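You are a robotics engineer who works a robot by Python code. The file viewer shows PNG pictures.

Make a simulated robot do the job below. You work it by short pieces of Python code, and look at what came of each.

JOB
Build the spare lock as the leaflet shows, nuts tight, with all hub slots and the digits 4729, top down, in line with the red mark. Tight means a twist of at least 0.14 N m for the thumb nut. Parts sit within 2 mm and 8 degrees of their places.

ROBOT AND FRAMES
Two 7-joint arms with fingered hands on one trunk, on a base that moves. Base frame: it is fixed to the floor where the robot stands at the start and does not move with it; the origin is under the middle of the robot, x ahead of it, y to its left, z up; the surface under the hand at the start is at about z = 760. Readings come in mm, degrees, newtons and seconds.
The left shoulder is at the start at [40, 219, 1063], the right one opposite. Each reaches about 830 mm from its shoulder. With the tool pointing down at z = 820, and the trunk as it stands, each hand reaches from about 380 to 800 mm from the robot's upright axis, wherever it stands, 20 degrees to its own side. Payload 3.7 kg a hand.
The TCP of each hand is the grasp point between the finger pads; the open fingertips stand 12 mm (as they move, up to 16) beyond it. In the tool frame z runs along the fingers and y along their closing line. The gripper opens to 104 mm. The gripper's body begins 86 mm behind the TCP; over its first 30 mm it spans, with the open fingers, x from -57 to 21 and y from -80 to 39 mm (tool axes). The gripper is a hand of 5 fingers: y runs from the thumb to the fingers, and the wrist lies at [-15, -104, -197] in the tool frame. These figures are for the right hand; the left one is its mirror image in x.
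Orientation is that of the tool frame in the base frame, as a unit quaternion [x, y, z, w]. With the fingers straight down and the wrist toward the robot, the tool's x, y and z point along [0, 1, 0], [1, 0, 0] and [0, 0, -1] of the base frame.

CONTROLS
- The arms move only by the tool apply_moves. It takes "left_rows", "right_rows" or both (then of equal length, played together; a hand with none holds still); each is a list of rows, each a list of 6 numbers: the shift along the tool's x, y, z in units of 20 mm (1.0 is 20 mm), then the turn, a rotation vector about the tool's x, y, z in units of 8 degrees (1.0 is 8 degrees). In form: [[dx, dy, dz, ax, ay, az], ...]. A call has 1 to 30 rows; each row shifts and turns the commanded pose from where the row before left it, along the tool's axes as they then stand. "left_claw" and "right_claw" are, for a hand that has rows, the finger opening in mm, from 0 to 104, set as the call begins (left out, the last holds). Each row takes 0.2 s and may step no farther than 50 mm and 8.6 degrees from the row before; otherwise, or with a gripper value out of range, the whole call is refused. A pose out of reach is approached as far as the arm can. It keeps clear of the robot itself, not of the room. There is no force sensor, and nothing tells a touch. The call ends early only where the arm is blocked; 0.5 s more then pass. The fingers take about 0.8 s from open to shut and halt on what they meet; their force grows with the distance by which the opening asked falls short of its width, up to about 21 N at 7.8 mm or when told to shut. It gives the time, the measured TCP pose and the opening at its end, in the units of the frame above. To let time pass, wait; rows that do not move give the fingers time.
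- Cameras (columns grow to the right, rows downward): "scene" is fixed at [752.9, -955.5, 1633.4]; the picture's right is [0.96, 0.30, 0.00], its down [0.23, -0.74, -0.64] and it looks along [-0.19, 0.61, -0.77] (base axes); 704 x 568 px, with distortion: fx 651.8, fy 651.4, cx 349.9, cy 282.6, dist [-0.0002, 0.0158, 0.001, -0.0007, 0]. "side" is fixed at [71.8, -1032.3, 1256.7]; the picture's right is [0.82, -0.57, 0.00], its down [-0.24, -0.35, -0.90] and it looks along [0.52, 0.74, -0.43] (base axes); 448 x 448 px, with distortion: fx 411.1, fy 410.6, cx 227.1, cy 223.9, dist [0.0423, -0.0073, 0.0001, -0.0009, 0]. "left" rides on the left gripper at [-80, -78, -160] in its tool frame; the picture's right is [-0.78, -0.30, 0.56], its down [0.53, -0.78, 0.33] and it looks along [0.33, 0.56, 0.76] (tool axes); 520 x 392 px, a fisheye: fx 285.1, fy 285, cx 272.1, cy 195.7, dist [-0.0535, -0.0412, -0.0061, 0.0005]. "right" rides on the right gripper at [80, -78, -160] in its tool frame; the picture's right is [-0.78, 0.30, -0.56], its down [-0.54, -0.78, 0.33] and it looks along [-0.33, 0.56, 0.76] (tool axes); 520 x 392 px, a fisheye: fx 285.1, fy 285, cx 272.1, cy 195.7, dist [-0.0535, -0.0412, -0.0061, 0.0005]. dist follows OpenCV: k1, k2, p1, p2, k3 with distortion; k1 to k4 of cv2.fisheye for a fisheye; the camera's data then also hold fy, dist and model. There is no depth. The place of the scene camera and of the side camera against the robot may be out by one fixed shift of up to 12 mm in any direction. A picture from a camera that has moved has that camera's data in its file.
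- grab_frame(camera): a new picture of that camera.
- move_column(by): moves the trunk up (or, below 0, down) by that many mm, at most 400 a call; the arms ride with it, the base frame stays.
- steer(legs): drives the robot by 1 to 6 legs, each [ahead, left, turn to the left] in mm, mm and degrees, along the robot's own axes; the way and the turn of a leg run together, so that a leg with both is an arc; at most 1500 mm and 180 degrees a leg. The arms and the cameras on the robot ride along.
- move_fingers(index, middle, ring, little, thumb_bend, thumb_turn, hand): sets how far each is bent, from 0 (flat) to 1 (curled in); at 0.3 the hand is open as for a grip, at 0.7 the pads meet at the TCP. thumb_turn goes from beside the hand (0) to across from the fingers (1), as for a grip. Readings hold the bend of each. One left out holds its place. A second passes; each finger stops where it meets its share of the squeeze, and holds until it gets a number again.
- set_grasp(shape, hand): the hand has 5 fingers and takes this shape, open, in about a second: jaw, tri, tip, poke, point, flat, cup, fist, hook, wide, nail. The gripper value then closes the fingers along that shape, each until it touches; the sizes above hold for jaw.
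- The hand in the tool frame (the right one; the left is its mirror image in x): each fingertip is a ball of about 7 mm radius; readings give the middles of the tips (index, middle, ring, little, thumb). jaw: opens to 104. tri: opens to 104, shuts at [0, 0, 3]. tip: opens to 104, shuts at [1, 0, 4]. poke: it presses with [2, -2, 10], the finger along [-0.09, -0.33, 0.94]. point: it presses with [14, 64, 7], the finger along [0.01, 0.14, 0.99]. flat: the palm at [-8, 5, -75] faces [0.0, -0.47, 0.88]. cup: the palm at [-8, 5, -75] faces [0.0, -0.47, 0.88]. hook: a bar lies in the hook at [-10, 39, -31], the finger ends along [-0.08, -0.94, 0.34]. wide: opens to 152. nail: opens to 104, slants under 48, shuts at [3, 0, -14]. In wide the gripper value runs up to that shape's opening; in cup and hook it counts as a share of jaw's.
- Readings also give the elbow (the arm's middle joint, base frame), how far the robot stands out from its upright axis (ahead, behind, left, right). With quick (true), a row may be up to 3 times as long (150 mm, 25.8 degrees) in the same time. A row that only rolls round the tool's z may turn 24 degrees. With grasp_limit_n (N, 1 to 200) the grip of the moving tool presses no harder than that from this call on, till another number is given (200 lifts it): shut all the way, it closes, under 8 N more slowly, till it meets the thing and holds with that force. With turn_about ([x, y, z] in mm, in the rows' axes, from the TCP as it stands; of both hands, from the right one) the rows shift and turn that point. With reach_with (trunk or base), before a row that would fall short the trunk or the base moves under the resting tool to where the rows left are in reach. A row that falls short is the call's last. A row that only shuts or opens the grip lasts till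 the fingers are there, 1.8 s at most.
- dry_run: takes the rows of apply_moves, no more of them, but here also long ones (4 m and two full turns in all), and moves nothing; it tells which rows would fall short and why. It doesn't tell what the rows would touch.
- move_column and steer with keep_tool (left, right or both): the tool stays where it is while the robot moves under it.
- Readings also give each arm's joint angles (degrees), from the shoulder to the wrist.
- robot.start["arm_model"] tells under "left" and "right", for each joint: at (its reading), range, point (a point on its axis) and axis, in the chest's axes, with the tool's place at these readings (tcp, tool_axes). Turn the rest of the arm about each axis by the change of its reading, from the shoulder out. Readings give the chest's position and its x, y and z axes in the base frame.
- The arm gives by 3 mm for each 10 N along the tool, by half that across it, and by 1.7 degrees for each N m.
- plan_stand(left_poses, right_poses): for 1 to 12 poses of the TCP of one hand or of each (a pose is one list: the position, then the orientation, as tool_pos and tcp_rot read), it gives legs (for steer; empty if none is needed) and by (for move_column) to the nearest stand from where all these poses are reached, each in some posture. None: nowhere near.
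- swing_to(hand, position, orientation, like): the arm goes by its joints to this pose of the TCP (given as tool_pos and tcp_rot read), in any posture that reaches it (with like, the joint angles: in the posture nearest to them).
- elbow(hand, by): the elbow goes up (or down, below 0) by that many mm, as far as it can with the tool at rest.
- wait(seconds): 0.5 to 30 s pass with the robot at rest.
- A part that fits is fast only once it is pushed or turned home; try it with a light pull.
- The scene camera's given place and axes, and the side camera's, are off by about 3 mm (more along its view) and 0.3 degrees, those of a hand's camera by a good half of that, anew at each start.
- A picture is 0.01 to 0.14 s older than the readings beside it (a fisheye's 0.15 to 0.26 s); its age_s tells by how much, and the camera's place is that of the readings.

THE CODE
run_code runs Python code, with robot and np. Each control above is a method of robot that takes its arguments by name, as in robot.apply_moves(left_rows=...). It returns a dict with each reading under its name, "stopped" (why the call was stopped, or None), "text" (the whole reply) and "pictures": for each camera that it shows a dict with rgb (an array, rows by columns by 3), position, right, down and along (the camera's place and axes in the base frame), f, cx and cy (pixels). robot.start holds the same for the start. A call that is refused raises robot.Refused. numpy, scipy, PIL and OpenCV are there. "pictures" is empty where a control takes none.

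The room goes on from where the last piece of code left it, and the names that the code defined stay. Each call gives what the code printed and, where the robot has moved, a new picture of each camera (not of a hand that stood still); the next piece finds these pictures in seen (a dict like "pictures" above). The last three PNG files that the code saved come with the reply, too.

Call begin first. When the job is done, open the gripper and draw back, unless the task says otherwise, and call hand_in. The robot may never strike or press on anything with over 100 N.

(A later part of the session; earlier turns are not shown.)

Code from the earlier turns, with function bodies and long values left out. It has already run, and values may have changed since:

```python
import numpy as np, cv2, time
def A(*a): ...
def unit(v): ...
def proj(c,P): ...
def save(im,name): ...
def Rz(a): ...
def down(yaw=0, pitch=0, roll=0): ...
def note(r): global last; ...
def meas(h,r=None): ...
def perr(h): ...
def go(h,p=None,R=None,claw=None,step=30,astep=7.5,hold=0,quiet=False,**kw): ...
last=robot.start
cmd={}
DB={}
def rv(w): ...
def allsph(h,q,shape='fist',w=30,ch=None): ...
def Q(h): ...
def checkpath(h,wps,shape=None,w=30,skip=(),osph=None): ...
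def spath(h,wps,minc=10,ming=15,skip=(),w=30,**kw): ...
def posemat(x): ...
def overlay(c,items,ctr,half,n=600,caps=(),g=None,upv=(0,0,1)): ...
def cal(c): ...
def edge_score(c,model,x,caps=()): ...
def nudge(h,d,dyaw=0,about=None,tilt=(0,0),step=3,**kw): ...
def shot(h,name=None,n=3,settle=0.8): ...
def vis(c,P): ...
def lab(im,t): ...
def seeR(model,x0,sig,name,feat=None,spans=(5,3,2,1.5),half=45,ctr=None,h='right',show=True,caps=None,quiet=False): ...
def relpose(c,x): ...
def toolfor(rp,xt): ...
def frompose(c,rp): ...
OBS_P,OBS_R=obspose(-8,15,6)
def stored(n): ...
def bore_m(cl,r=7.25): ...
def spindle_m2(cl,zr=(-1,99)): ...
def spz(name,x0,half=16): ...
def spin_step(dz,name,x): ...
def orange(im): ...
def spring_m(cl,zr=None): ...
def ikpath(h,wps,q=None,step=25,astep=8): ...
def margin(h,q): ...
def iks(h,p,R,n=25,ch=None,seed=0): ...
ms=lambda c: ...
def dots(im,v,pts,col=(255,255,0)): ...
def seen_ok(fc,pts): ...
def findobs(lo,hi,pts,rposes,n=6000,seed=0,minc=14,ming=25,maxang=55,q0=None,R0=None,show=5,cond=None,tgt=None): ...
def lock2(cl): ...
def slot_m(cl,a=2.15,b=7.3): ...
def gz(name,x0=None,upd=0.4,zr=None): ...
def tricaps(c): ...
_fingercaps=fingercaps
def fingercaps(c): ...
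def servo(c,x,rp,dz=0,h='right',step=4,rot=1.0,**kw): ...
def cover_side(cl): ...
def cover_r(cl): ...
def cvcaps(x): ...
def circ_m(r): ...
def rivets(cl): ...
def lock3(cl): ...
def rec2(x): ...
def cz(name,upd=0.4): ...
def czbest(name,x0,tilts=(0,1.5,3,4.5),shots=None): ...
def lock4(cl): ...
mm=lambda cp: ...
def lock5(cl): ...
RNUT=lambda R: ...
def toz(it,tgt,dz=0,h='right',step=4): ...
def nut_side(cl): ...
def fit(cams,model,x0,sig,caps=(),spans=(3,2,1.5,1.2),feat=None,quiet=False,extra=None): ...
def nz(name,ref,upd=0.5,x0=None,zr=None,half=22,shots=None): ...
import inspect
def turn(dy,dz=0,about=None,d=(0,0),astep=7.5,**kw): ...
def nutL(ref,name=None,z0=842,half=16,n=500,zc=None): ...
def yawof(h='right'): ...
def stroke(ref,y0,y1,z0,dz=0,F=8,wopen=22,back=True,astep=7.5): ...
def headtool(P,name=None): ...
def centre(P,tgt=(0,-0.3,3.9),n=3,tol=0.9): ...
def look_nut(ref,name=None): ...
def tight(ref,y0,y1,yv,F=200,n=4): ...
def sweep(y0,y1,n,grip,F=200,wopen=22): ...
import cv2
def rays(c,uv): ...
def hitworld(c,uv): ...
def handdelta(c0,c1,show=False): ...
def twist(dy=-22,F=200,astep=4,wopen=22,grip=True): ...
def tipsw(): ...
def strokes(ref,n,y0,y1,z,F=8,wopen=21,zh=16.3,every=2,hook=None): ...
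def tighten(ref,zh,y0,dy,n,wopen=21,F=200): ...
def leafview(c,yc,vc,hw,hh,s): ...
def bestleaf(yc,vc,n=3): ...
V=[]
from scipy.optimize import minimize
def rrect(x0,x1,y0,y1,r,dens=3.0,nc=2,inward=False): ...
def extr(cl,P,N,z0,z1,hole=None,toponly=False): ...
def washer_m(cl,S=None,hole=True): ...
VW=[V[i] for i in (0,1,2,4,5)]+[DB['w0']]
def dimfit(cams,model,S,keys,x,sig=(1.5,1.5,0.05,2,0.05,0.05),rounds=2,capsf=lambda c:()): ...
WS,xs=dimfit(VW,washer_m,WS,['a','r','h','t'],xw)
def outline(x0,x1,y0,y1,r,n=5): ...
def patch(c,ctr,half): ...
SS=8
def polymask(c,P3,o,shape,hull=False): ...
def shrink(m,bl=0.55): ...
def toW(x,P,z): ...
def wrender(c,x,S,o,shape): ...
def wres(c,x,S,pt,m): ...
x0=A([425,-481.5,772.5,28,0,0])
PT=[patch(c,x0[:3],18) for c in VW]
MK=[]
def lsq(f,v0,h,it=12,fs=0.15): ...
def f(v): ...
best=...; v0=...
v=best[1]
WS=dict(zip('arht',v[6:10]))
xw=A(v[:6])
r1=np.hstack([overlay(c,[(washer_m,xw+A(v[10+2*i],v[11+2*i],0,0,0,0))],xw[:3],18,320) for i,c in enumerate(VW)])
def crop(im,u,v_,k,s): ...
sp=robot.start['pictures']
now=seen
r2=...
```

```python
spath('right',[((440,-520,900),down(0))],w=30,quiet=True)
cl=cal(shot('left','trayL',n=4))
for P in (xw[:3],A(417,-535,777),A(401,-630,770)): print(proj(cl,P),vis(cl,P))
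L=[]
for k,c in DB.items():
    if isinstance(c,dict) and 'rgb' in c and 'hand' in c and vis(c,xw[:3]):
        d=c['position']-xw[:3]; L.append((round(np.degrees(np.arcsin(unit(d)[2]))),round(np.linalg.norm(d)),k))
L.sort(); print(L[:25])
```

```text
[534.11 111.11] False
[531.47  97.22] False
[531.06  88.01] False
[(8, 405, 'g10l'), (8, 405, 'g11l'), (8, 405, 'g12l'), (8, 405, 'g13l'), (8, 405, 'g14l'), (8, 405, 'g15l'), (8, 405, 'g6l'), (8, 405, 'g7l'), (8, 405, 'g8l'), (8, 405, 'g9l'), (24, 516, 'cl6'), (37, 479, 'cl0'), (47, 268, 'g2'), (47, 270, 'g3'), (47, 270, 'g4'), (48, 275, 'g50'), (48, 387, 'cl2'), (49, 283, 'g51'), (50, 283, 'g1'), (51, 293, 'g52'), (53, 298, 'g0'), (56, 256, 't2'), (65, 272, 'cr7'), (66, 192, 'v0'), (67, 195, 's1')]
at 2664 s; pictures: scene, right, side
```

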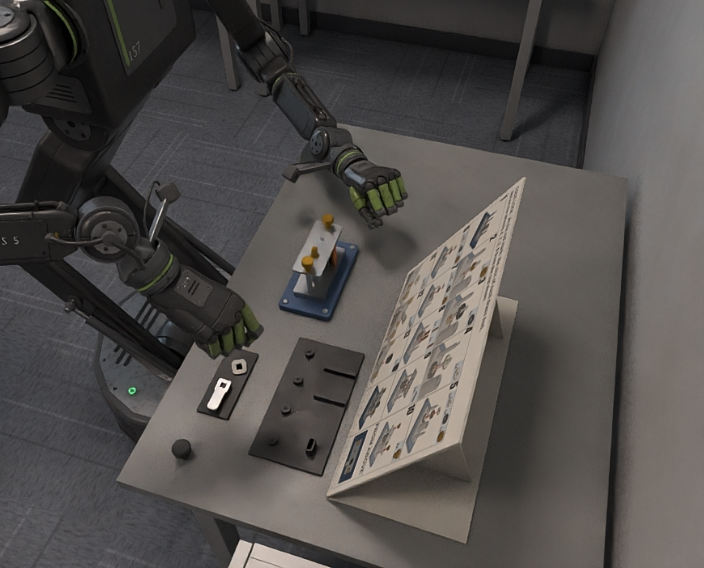

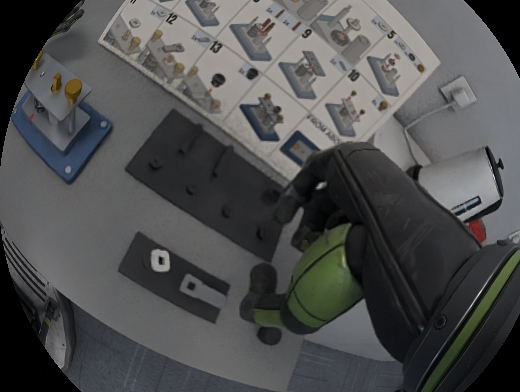

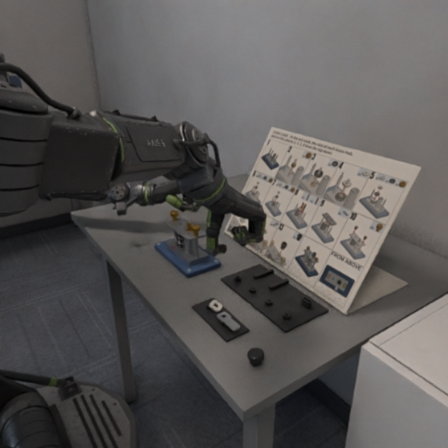

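```python
save(np.hstack([overlay(DB['g6l'],[],A(420,-490,772),40,600),overlay(DB['g2'],[],A(420,-500,772),50,600),overlay(DB['g50'],[],A(405,-620,772),35,600)]),'a.png')
pts=[xw[:3],A(417,-535,777),A(401,-630,770)]
rposes=[(A(425,-481,765),down(29)),(A(417,-535,775),down(0)),(A(401,-630,780),down(0)),(A(401,-630,780),down(45))]
out=findobs((250,-420,785),(440,-200,900),pts,rposes,n=6000,q0=Q('left'),R0=Rz(-45)@OBS_R,ming=25,maxang=70,show=8,minc=20)
```

```text
{'hand lock': 782, 'view': 4625, 'hand blue': 65, 'hand table': 312, 'gap': 91, 'hand tray2': 6, 'hand tray': 26, 'ik': 18} 75
[ 486. -441.  920.] [-127.9    18.75   77.35] cam [ 386. -287.  855.] (np.float64(40.10231010648528), 'lock') 46 23 69 214
[ 427. -383.  868.] [-70.35  71.84  26.3 ] cam [ 250. -312.  827.] (np.float64(27.37296181425539), 'table') 66 22 45 249
[ 469. -399.  925.] [-112.08   29.5    71.04] cam [ 326. -281.  866.] (np.float64(48.726948174190994), 'lock') 52 20 61 242
[ 440. -404.  895.] [-106.5    49.32   36.29] cam [ 320. -251.  889.] (np.float64(32.89077476370744), 'lock') 58 31 25 278
[ 476. -422.  891.] [-97.01  30.42  66.99] cam [ 306. -339.  842.] (np.float64(45.0545220051481), 'lock') 29 4 65 198
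[ 498. -416.  895.] [-103.86   18.19   58.37] cam [ 344. -297.  886.] (np.float64(40.61746039068036), 'lock') 45 10 61 231
[ 399. -409.  809.] [-90.99  51.22  27.97] cam [ 256. -276.  814.] (np.float64(28.55725741585087), 'table') 50 27 25 268
[ 415. -402.  826.] [-98.21  47.24  38.54] cam [ 270. -271.  820.] (np.float64(28.71360364282942), 'lock') 48 27 31 264
at 2664 s; pictures: a.png
```

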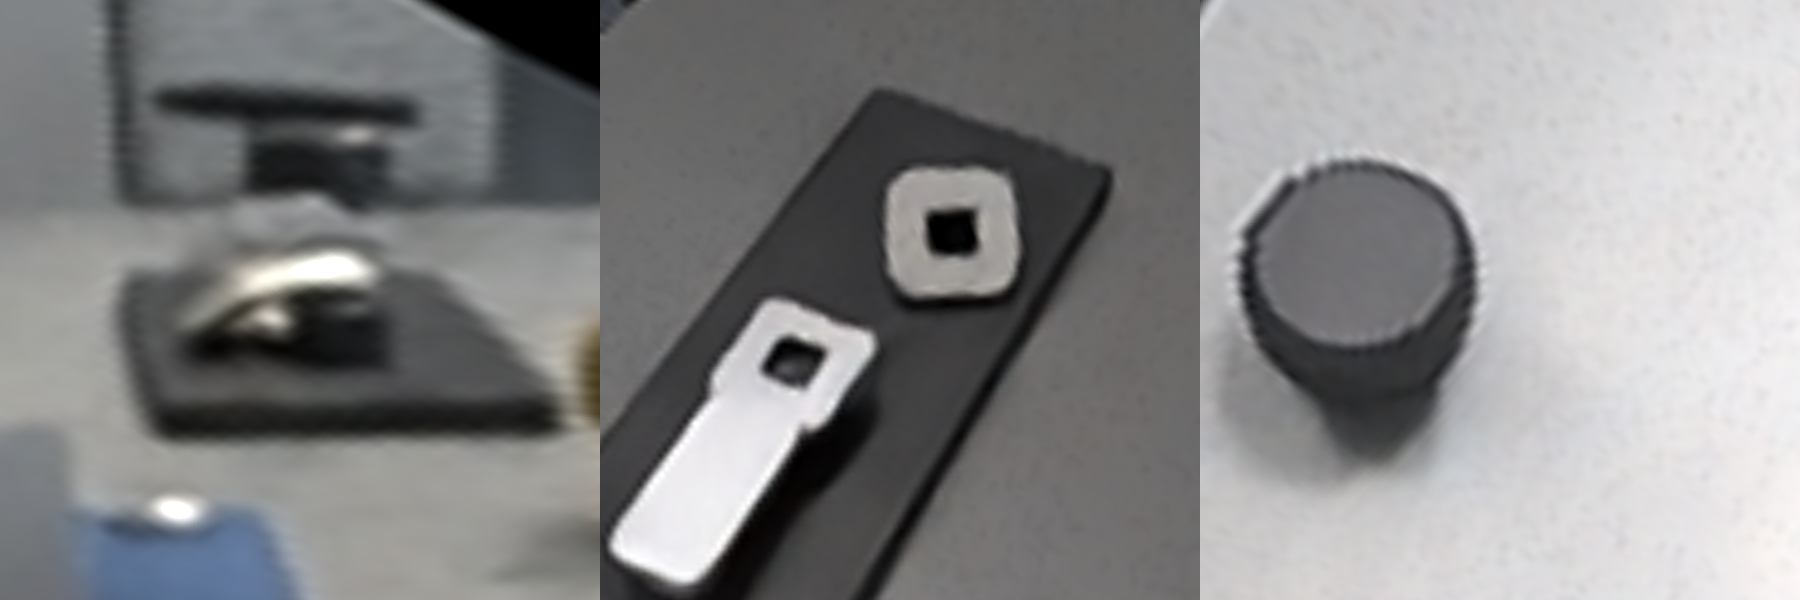

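```python
WS=dict(a=11.0,r=6.1,h=4.25,t=3.5)
xw=A([425.4,-480.9,769.0,28.9,22.9,13.3])
pw,Rw=posemat(xw); print(Rw)
RPW=(A(3.2,-1.0,-8.0),np.array([[0,1,0],[1,0,0],[0,0,-1.]]))
pt,Rt=toolfor(RPW,xw); print(pt,Rt)
S=iks('right',pt,Rt,n=10); print([ (round(margin('right',q)),np.round(q)) for q in S[:3]])
sp=allsph('right',S[0],'nail',26); o=np.argsort(sp[:,2]-sp[:,3])[:12]; print(np.c_[sp[o],sp[o,2]-sp[o,3]])
print(last['right_width'],last['right_fingertips'])
print(checkpath('right',[(pt-Rt[:,2]*70,Rt),(pt,None)],skip=('tray2',),w=26))
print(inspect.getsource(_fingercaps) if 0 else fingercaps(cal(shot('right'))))
```

```text
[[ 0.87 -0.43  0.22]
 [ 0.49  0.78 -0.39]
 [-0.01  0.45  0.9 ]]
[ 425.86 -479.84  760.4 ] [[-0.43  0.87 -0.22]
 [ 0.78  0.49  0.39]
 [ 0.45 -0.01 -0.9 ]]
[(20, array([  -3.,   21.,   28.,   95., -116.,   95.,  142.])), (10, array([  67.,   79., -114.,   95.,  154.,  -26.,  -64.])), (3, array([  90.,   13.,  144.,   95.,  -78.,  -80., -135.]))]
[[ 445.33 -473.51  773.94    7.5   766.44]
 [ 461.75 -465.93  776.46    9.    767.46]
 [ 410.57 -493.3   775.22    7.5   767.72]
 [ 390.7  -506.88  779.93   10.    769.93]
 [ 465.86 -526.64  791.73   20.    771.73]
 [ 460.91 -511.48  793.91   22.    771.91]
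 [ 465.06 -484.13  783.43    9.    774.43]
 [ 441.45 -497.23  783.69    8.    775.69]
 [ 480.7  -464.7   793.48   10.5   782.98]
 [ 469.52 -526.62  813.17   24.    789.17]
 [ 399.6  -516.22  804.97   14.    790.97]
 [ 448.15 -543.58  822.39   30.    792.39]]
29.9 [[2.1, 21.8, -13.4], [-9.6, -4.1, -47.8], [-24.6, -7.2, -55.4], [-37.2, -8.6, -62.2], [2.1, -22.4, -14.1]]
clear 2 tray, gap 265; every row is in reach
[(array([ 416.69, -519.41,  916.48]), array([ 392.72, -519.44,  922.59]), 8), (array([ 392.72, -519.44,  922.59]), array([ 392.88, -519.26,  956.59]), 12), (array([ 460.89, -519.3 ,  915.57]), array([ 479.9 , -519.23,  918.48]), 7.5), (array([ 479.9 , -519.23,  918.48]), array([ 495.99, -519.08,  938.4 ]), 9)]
at 2665 s; pictures: scene, side
```

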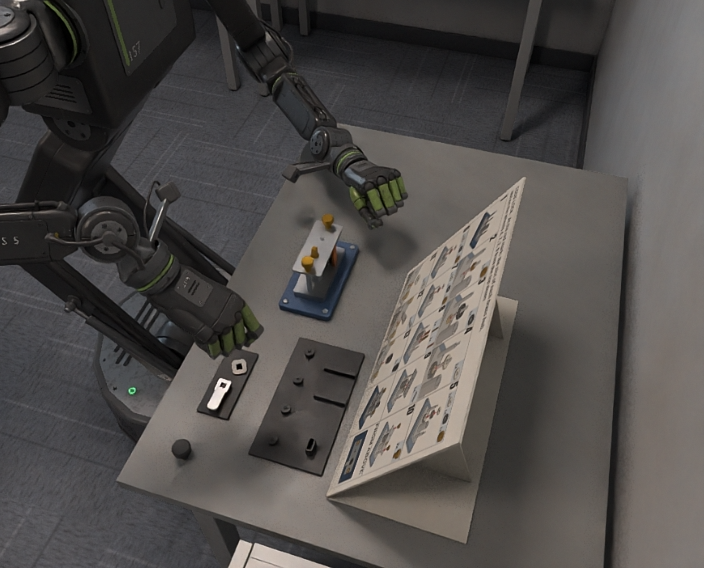

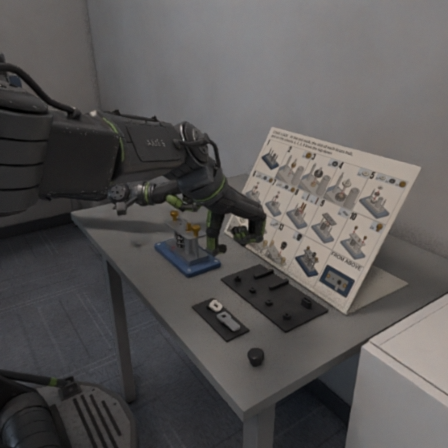

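```python
u=A(np.cos(np.radians(28.9)),np.sin(np.radians(28.9)),0)
Rp=rv(u*13)@down(28.9); WM=A(2.2,-0.5,-9.7)
pm=pw+1.75*Rw[:,2]; pt=pm-Rp@WM; print(pt)
spath('right',[(pt+A(0,0,70),Rp),(pt+A(0,0,35),None)],skip=('tray2',),w=26,claw=25)
def seeW(x0,name=None,sig=(2,2,0.3,2,0.7,0.7),half=32):
    x,it,c=seeR(washer_m,x0,sig,name,spans=(3,2,1.5),half=half,ctr=(0,0,2),quiet=True)
    p,R=posemat(x); m=c['tool'][1].T@(p+1.75*R[:,2]-c['tool'][0])
    print('x',x,'res %.2f'%fit.res,'mid in tool',m,it[1],'meas',meas('right')[0],'w',last['right_width'])
    return x,m,c
x,m,c=seeW(xw,'w1')
```

```text
[ 426.21 -481.3   760.62]
clear 32 tray, gap 254; every row is in reach
right at [ 424.5 -485.4  798.2] err [-1.71 -4.1   2.58] [-0.64  0.18 -0.02] w 24.9 t 2666.8
x [ 425.44 -481.75  769.04   28.07   23.04   13.02] res 0.63 mid in tool [-4.08  1.95 27.07] [-0.66 -0.19 13.9 ] meas [ 425.  -485.5  797.9] w 24.9
at 2668 s; pictures: scene, right, side, a.png
```

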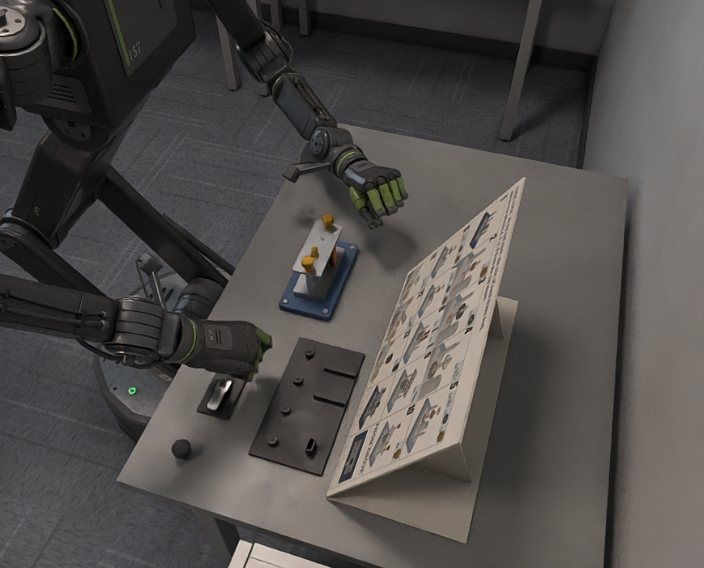

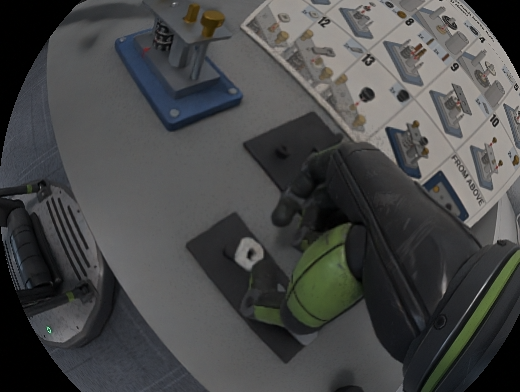

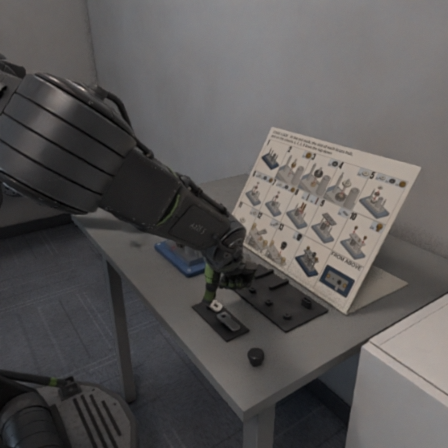

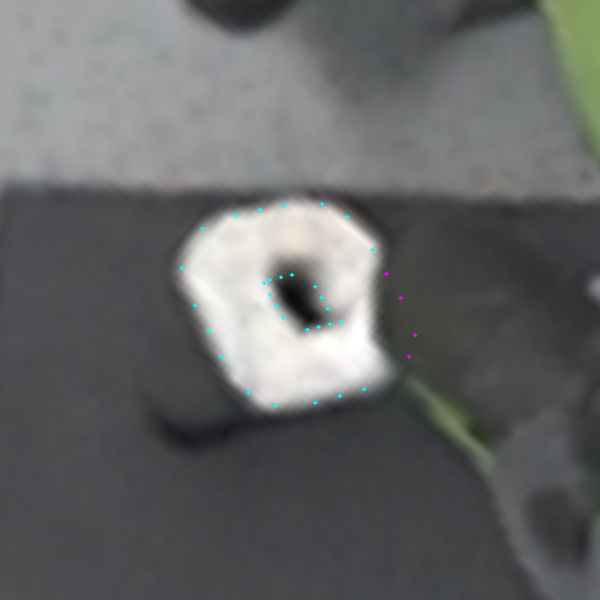

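```python
def toW_(m,c,tgt,dz=0,step=5): 
    d=c['tool'][1]@(m-A(tgt))+A(0,0,dz); nudge('right',d,step=step); return d
print(toW_(m,c,WM,13)); x,m,c=seeW(A([*x[:2],769,*xw[3:]]),'w2'); print('rest',c['tool'][1]@(m-WM)); ia=overlay(c,[(washer_m,x)],x[:3],35,600,caps=fingercaps(c))
print(toW_(m,c,WM,5,3)); x,m,c=seeW(A([*x[:2],769,*xw[3:]]),'w3'); print('rest',c['tool'][1]@(m-WM))
save(np.hstack([ia,overlay(c,[(washer_m,x)],x[:3],35,600,caps=fingercaps(c))]),'a.png')
```

```text
[  0.96   2.66 -24.27]
x [ 426.84 -480.81  769.06   28.8    22.97   13.09] res 0.52 mid in tool [-1.49  0.07  3.06] [ 0.08 -0.09 13.92] meas [ 426.8 -480.8  773.5] w 24.9
rest [  0.8   -0.52 -13.26]
[ 0.8  -0.52 -8.26]
x [ 426.14 -481.21  769.03   28.88   23.06   13.05] res 0.49 mid in tool [ 0.61 -0.87 -5.37] [ 0.18 -0.2  13.96] meas [ 426.5 -481.   765.7] w 24.9
rest [-0.07 -0.73 -4.57]
at 2672 s; pictures: scene, right, side, a.png
```

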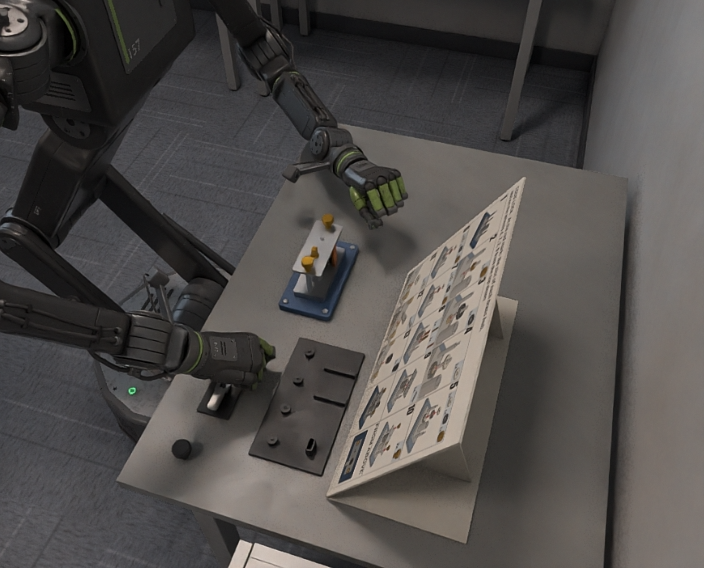

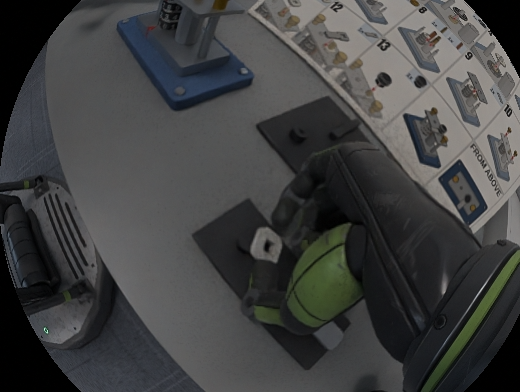

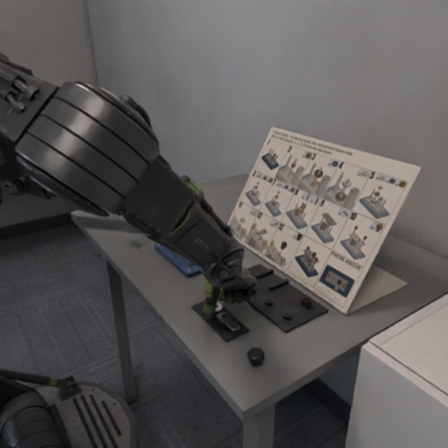

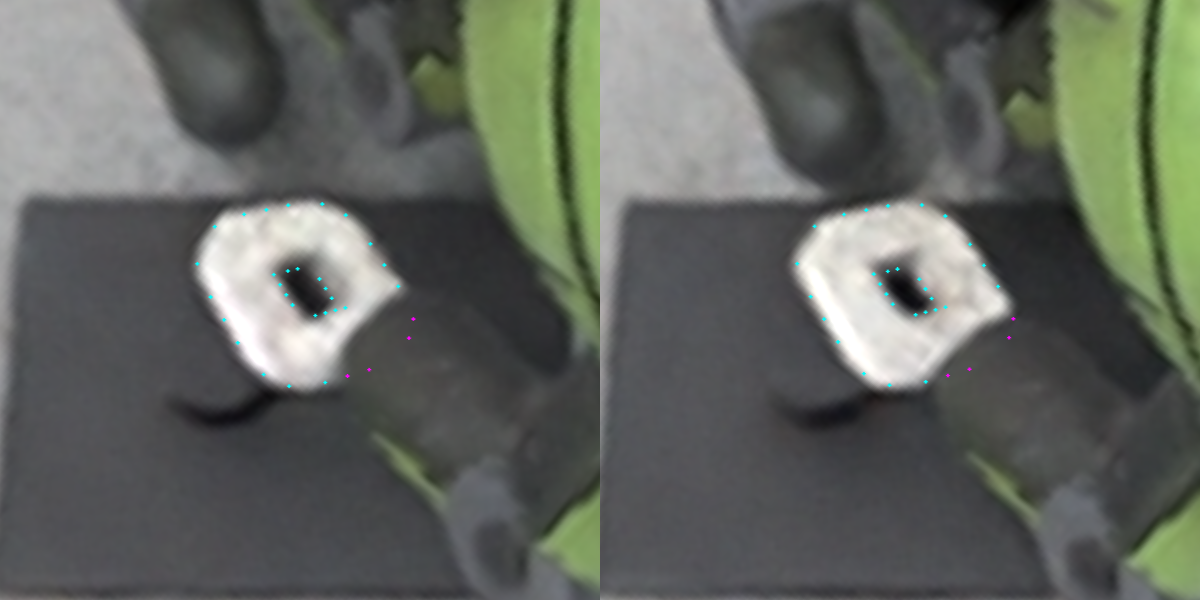

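```python
print(toW_(m,c,WM,-0.4,3)); x,m,c=seeW(A([*x[:2],769,*xw[3:]]),'w4'); d=c['tool'][1]@(m-WM); print('rest',d); ia=overlay(c,[(washer_m,x)],x[:3],35,600,caps=fingercaps(c)); ib=ia
if np.abs(d[:2]).max()<1.5 and -1.0<d[2]<1.8:
    go('right',claw=0,hold=3,quiet=True,grasp_limit_n=5)
    x,m,c=seeW(x,'w5',sig=(2,2,0.7,3,3,3)); ib=overlay(c,[(washer_m,x)],x[:3],35,600,caps=fingercaps(c)); print(last['right_fingertips'])
save(np.hstack([ia,ib]),'a.png')
```

```text
[-0.07 -0.73 -4.97]
x [ 426.96 -481.89  769.1    29.48   22.83   12.68] res 0.57 mid in tool [ 2.11 -0.75 -9.38] [ 0.81 -0.36 13.58] meas [ 427.2 -482.1  760.6] w 24.9
rest [-0.21 -0.14 -0.33]
x [ 425.36 -480.13  769.17   27.94   25.69    9.47] res 0.68 mid in tool [ 2.8  -0.35 -9.38] [ 0.24 -4.43 14.55] meas [ 426.1 -481.   760.6] w 17.5
[[3.4, 15.2, -14.6], [-9.2, -2.8, -56.8], [-25.1, -5.4, -64.3], [-37.6, -6.4, -68.9], [3.1, -16.7, -15.3]]
at 2676 s; pictures: scene, right, side, a.png
```

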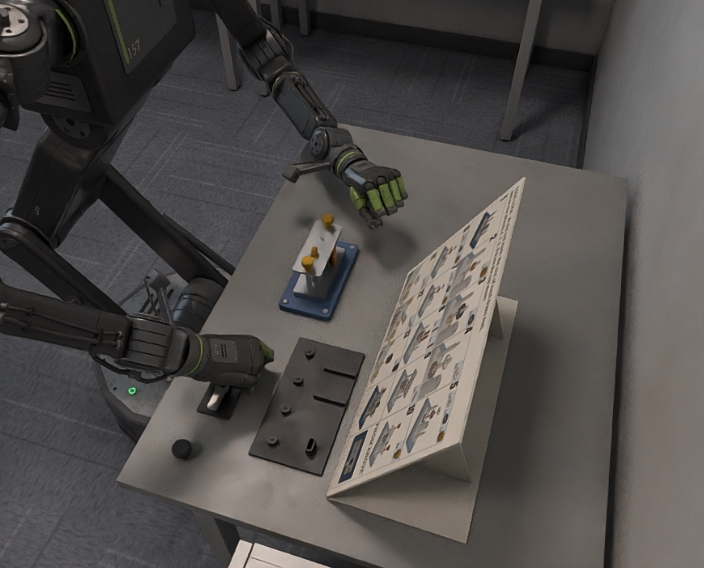

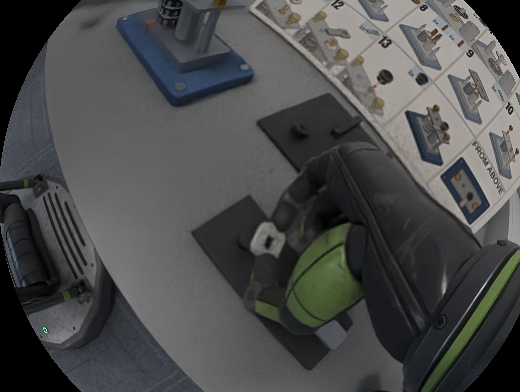

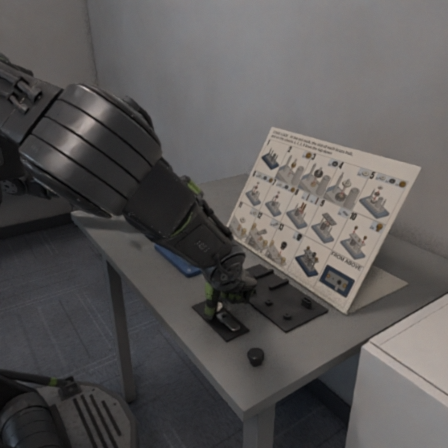

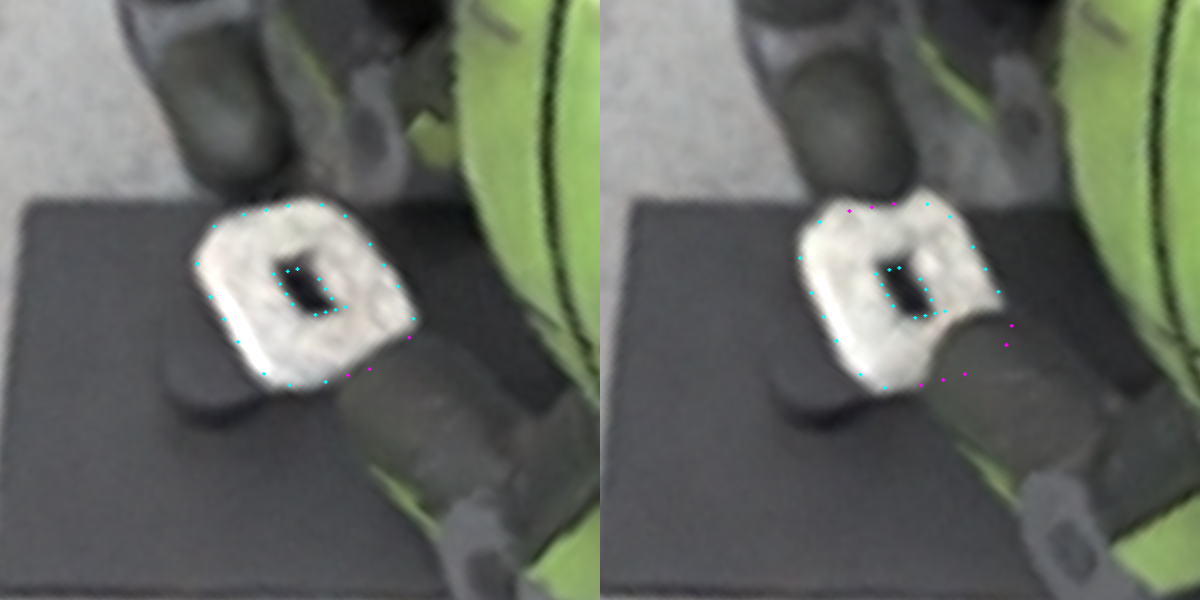

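```python
RP=relpose(c,x)
nudge('right',(0,0,8),step=3)
c=cal(shot('right')); x,m,c=seeW(frompose(c,RP),'w6',sig=(2,2,1,3,4,4)); ia=overlay(c,[(washer_m,x)],x[:3],35,600,caps=fingercaps(c))
save(ia,'a.png')
```

```text
x [ 425.33 -480.3   777.66   29.01   26.2     0.97] res 0.48 mid in tool [ 3.41 -0.59 -9.88] [  2.76 -11.92  11.24] meas [ 427.  -482.   768.6] w 16.7
at 2678 s; pictures: scene, right, side, a.png
```

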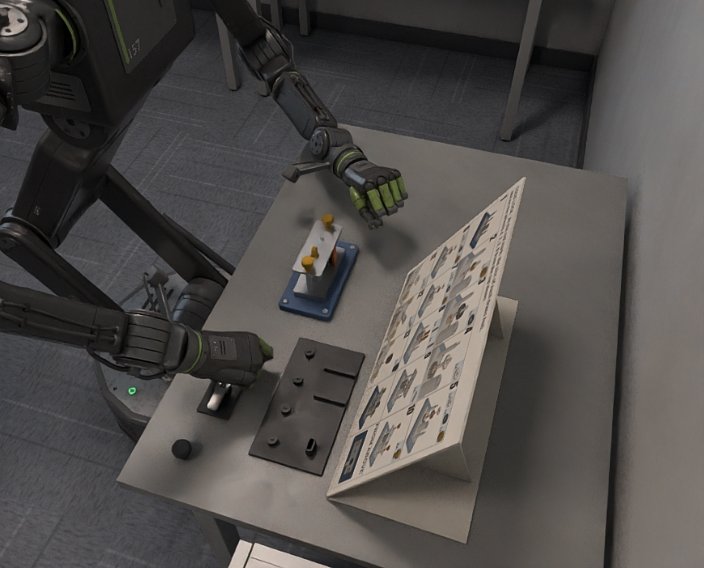

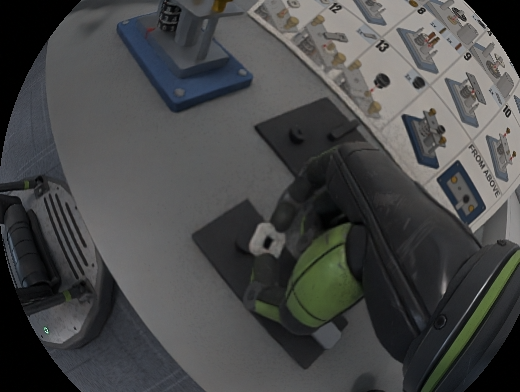

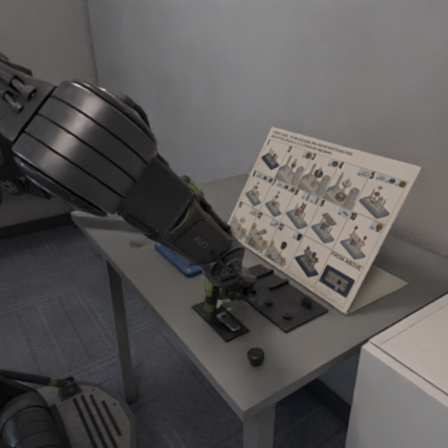

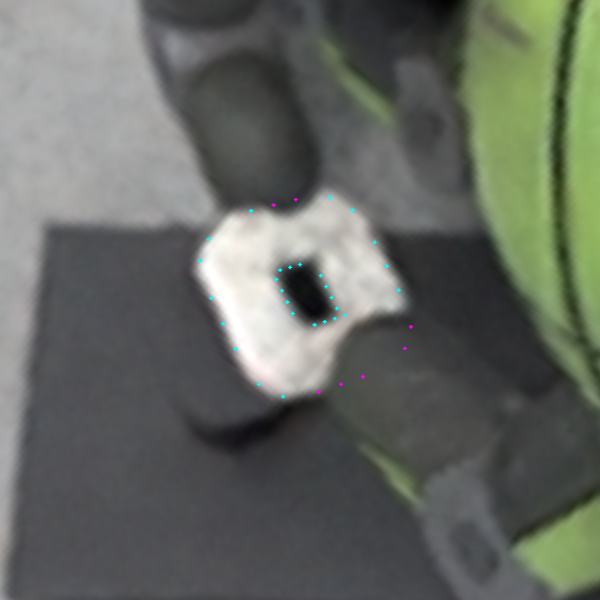

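```python
RP=relpose(c,x); ims=[]
for k in range(3):
    if k==1: nudge('right',(0,0,8),step=3)
    note(robot.wait(seconds=1.5))
    c=cal(shot('right')); x,m,c=seeW(frompose(c,RP),None,sig=(2,2,1.5,3,4,4)); RP=relpose(c,x); ims.append(overlay(c,[(washer_m,x)] if k!=1 else [],x[:3],25,600,caps=fingercaps(c)))
save(np.hstack(ims),'a.png')
```

```text
x [ 426.1  -480.32  777.91   32.17   24.75    1.91] res 0.45 mid in tool [  3.11   0.11 -10.22] [  5.52 -10.46  10.34] meas [ 427.  -482.   768.6] w 16.4
x [ 426.37 -480.17  785.37   32.12   26.2    -0.14] res 0.42 mid in tool [  3.56  -0.28 -10.12] [  6.01 -12.9   10.76] meas [ 427.4 -482.7  776. ] w 16.0
x [ 425.85 -480.3   785.84   32.88   26.9    -2.19] res 0.38 mid in tool [  3.81  -0.87 -10.54] [  7.18 -14.98  10.52] meas [ 427.4 -482.7  776. ] w 16.2
at 2689 s; pictures: scene, right, side, a.png
```

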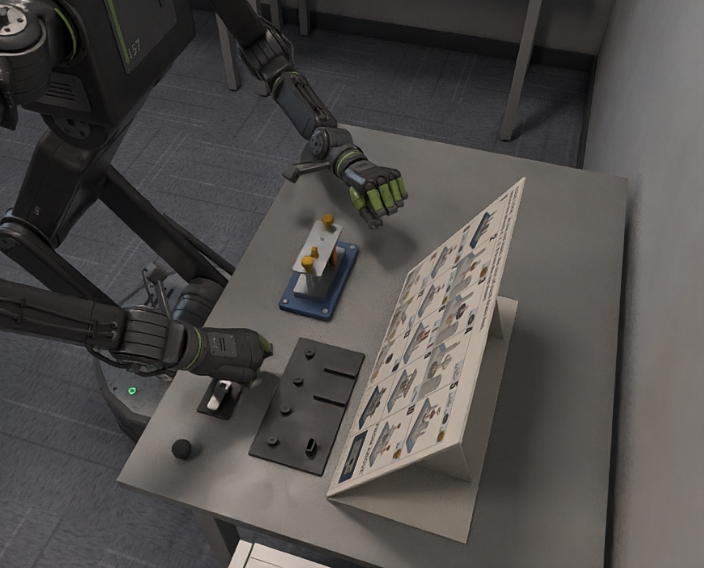

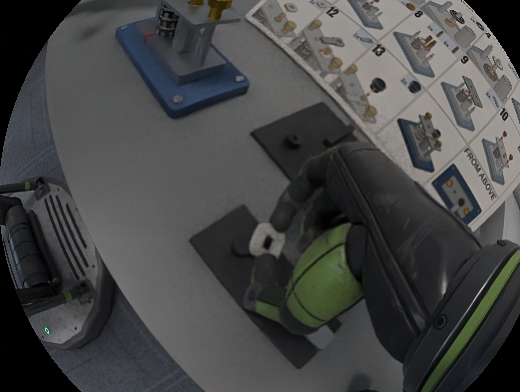

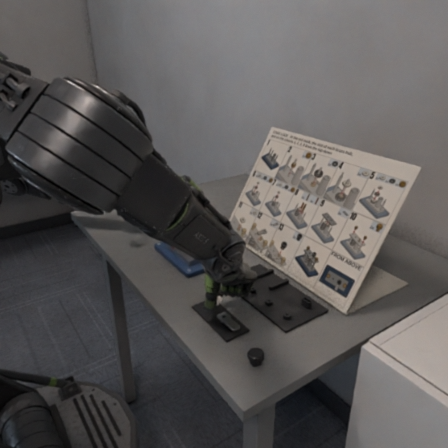

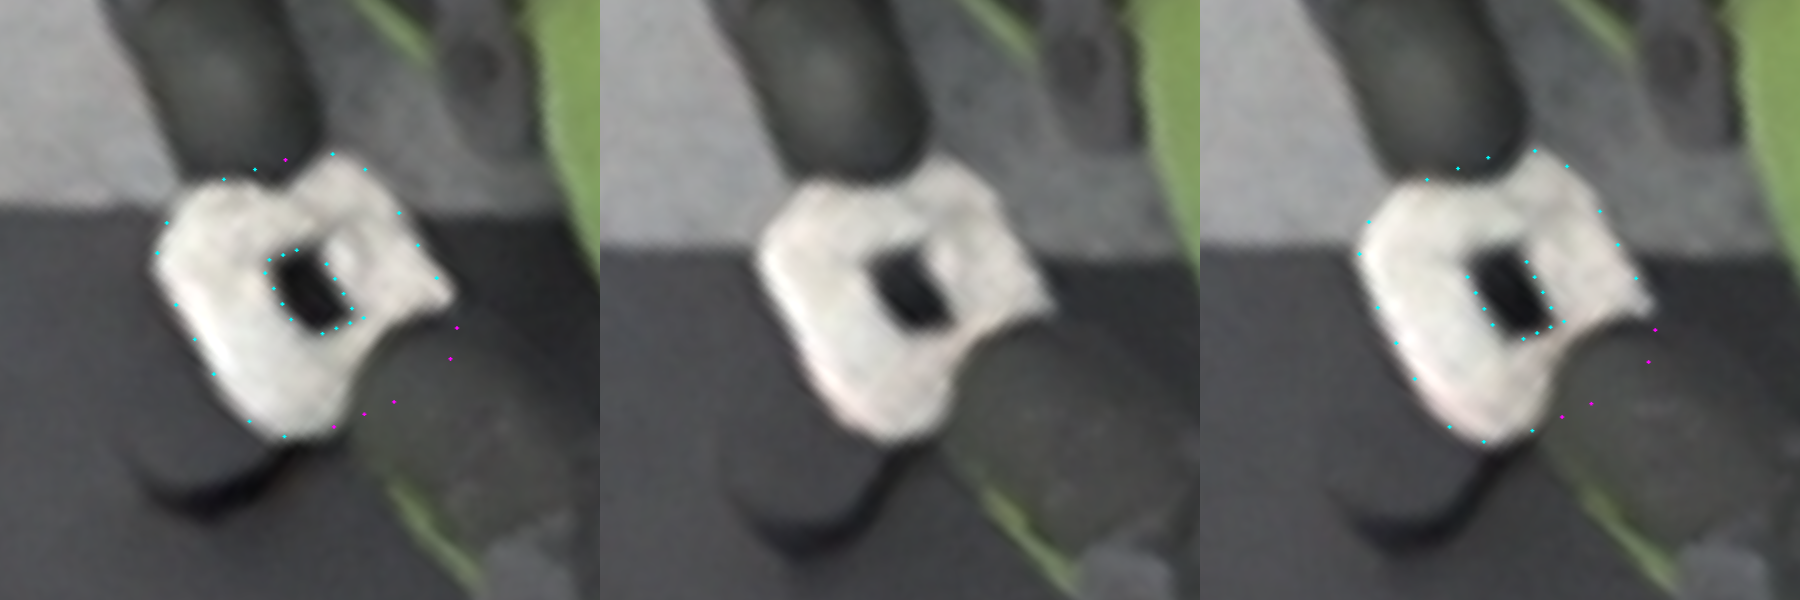

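```python
off=cmd['right'][0]-c['tool'][0]; print(off)
go('right',A(428,-440,775)+off,down(20),quiet=True,step=25)
go('right',A(428,-410,764)+off,down(15),quiet=True,step=20)
c=cal(shot('right',n=1,settle=0.5)); x,m,c=seeW(frompose(c,RP),None,sig=(2,2,1.5,3,4,4)); RP=relpose(c,x)
O=outline(-11,11,-11,11,6.1); zl=toW(x,O,0)[:,2].min(); print('lowest',zl,'tool z',c['tool'][0][2])
if last['right_width']>12:
    nudge('right',(0,0,max(760.3-zl,753.0-c['tool'][0][2])),step=4)
    print(meas('right')[0],last['right_width'])
    go('right',claw=27,hold=3,quiet=True)
    nudge('right',(0,0,14),step=5)
    x,m,c=seeW(A([x[0],x[1],760,x[3],0,0]),'w7',sig=(3,3,0.2,5,0.5,0.5))
```

```text
[ 0.75  2.08 -2.17]
x [ 426.34 -405.85  771.66   18.75   13.65  -10.69] res 0.52 mid in tool [ 3.84 -0.53 -9.85] [  4.87 -14.01  11.01] meas [ 427.4 -409.6  763.8] w 15.9
lowest 767.855606568729 tool z 763.5158210565148
[ 428.  -410.5  756.1] 15.9
x [ 426.56 -407.35  759.98   15.94    0.01   -0.03] res 0.70 mid in tool [ 3.06 -0.19  9.35] [ 0.71 -0.24  0.41] meas [ 427.4 -410.7  770.8] w 26.1
at 2697 s; pictures: scene, right, side, a.png
```

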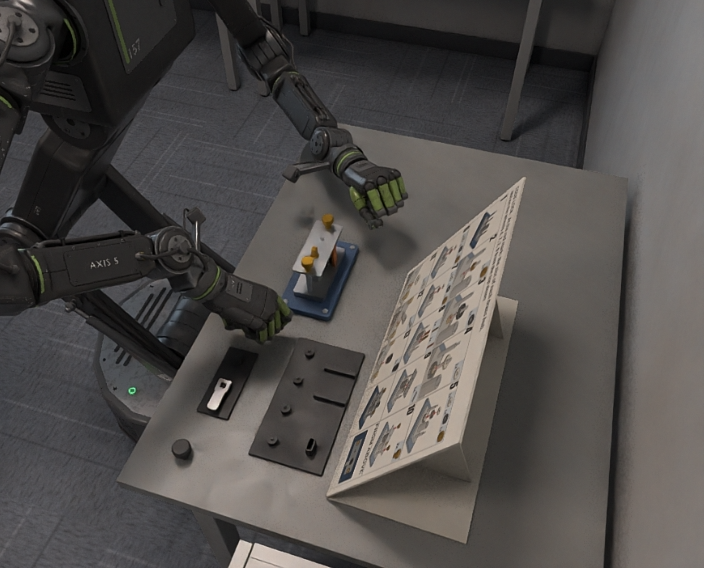

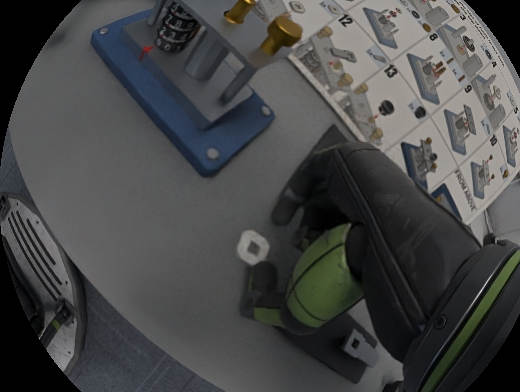

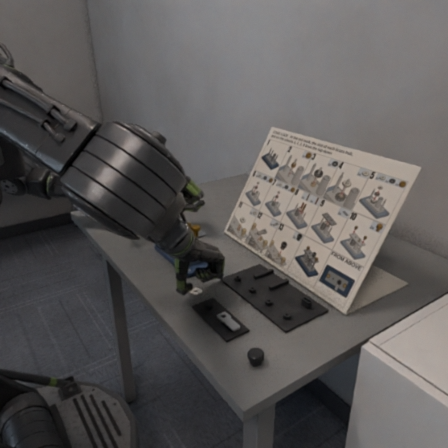

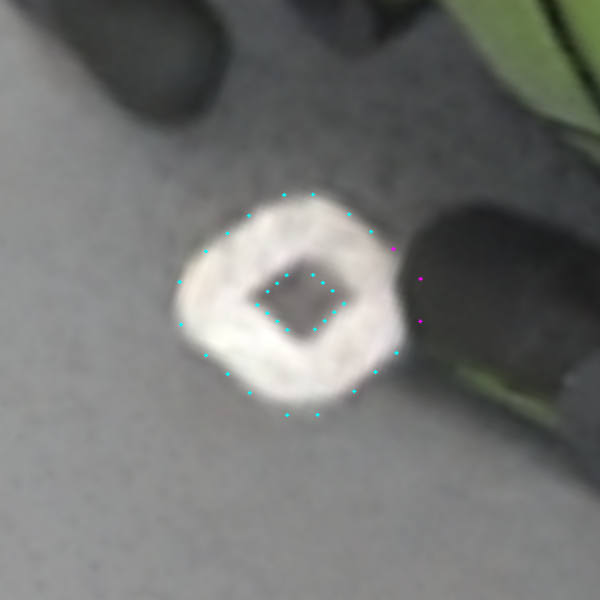

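```python
WM=A(3.2,-0.7,-9.8)
nudge('right',(0,0,0),dyaw=x[3]-yawof())
x,m,c=seeW(x,None,sig=(3,3,0.2,5,0.3,0.3))
toW_(m,c,WM,6,4); x,m,c=seeW(x,None,sig=(3,3,0.2,5,0.3,0.3)); print('rest',c['tool'][1]@(m-WM),perr('right')[0]); ia=overlay(c,[(washer_m,x)],x[:3],30,600,caps=fingercaps(c))
toW_(m,c,WM,0,3); x,m,c=seeW(x,'w8',sig=(3,3,0.2,5,0.3,0.3)); print('rest',c['tool'][1]@(m-WM),perr('right')[0],last['right_fingertips'])
save(np.hstack([ia,overlay(c,[(washer_m,x)],x[:3],30,600,caps=fingercaps(c))]),'a.png')
```

```text
x [ 426.7  -407.54  759.96   15.74    0.03   -0.02] res 0.66 mid in tool [ 2.84 -0.82  9.09] [-0.33 -0.35  0.26] meas [ 428.5 -410.6  771.2] w 26.1
x [ 427.51 -407.67  759.95   14.19    0.01   -0.05] res 0.75 mid in tool [ 3.78  0.04 -4.47] [-1.83 -0.41  0.27] meas [ 428.4 -411.4  756.6] w 26.1
rest [ 0.52  0.73 -5.34] [-0.3  -3.01  1.21]
x [ 427.6  -408.11  759.93   14.55    0.     -0.08] res 0.78 mid in tool [ 2.71 -0.98 -8.97] [-1.54 -0.29  0.22] meas [ 429.7 -410.5  752.4] w 27.7
rest [-0.13 -0.55 -0.83] [ 0.48 -2.84  2.35] [[1.5, 19.7, -13.7], [-8.3, -3.0, -47.3], [-24.9, -7.8, -55.7], [-35.1, -7.3, -62.3], [1.8, -20.5, -14.9]]
at 2702 s; pictures: scene, right, side, a.png
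```

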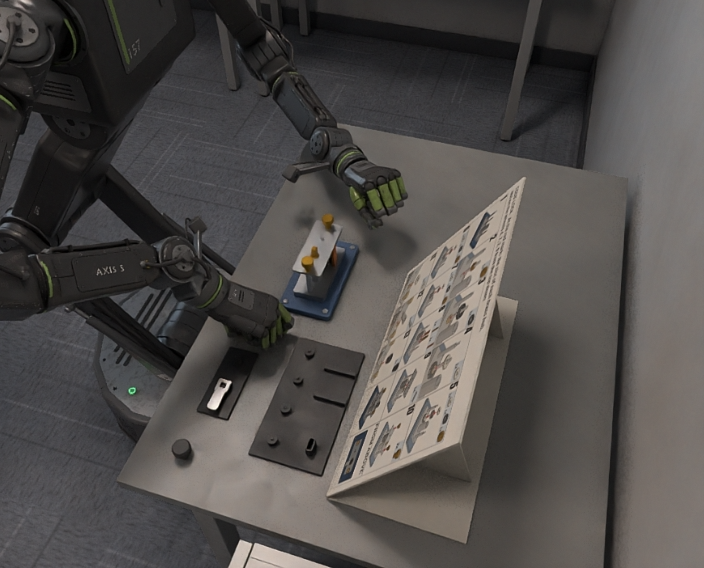

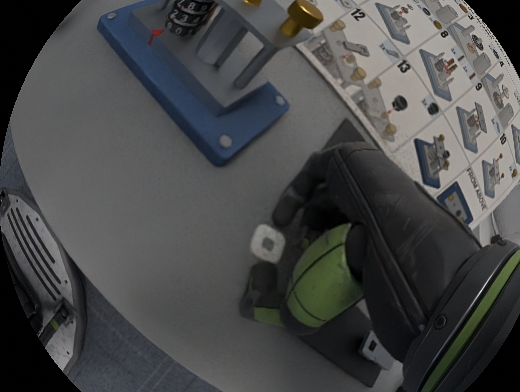

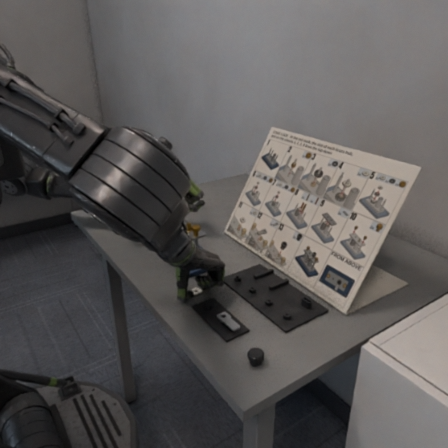

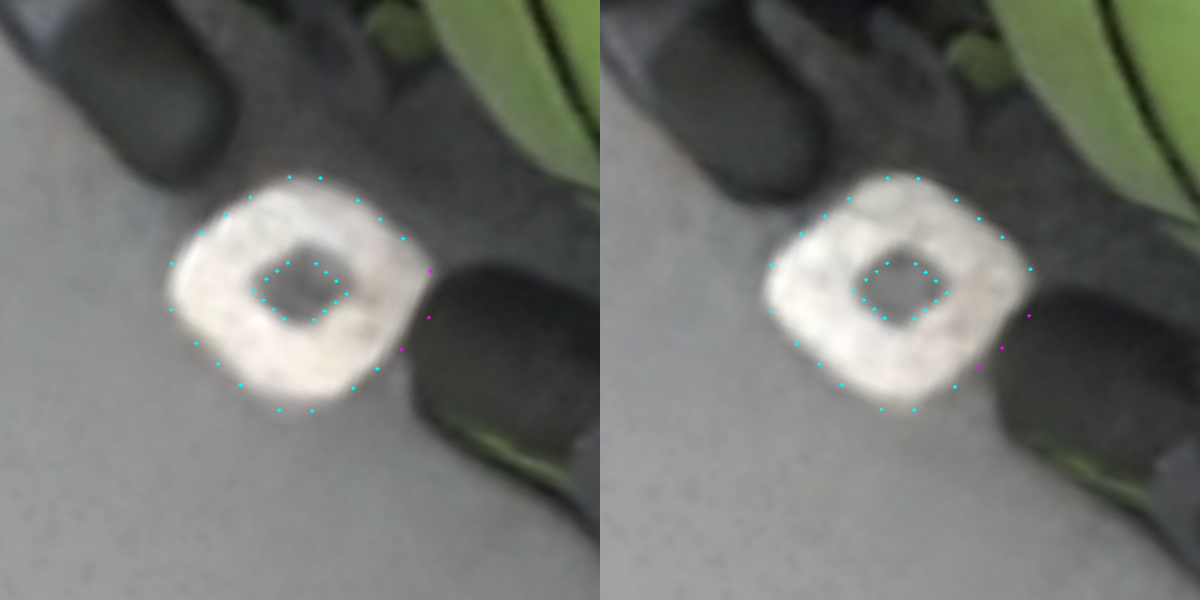

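```python
nudge('right',(0,0,-1.5)); print(meas('right')[0],perr('right')[0],last['right_fingertips'])
go('right',claw=0,hold=3,quiet=True,grasp_limit_n=5)
x,m,c=seeW(x,'w9',sig=(2,2,0.5,3,2,2)); RP=relpose(c,x); print(last['right_fingertips']); ia=overlay(c,[(washer_m,x)],x[:3],25,600,caps=fingercaps(c))
nudge('right',(0,0,18),step=6)
c=cal(shot('right')); x,m,c=seeW(frompose(c,RP),None,sig=(2,2,1,3,4,4)); RP=relpose(c,x); ib=overlay(c,[(washer_m,x)],x[:3],25,600,caps=fingercaps(c))
note(robot.wait(seconds=2)); x,m,c=seeW(frompose(c,RP),'w10',sig=(2,2,1,3,4,4)); RP=relpose(c,x)
save(np.hstack([ia,ib,overlay(c,[],x[:3],25,600)]),'a.png')
```

```text
[ 430.1 -410.4  752.6] [ 0.88 -2.74  4.05] [[1.5, 19.7, -13.7], [-8.3, -3.0, -47.3], [-24.9, -7.8, -55.7], [-35.1, -7.3, -62.3], [1.8, -20.5, -14.9]]
x [ 428.73 -407.59  759.91   14.65   -0.85    0.25] res 0.60 mid in tool [ 3.44 -0.44 -8.8 ] [-1.37  0.4  -0.42] meas [ 430.6 -411.3  752.4] w 18.0
[[3.5, 16.1, -14.3], [-9.1, -2.6, -57.4], [-25.5, -4.9, -64.5], [-36.6, -6.3, -69.7], [3.1, -16.4, -15.4]]
x [ 427.46 -406.52  774.93   13.97   -6.     -6.75] res 0.72 mid in tool [ 4.3  -0.23 -8.51] [-2.46 -5.18 -7.35] meas [ 428.2 -410.4  768.3] w 17.1
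x [ 427.08 -407.13  774.39   14.29  -10.16   -9.32] res 0.61 mid in tool [ 3.97 -0.79 -7.93] [ -2.5   -6.46 -12.09] meas [ 428.2 -410.4  768.3] w 16.6
at 2710 s; pictures: scene, right, side, a.png
```

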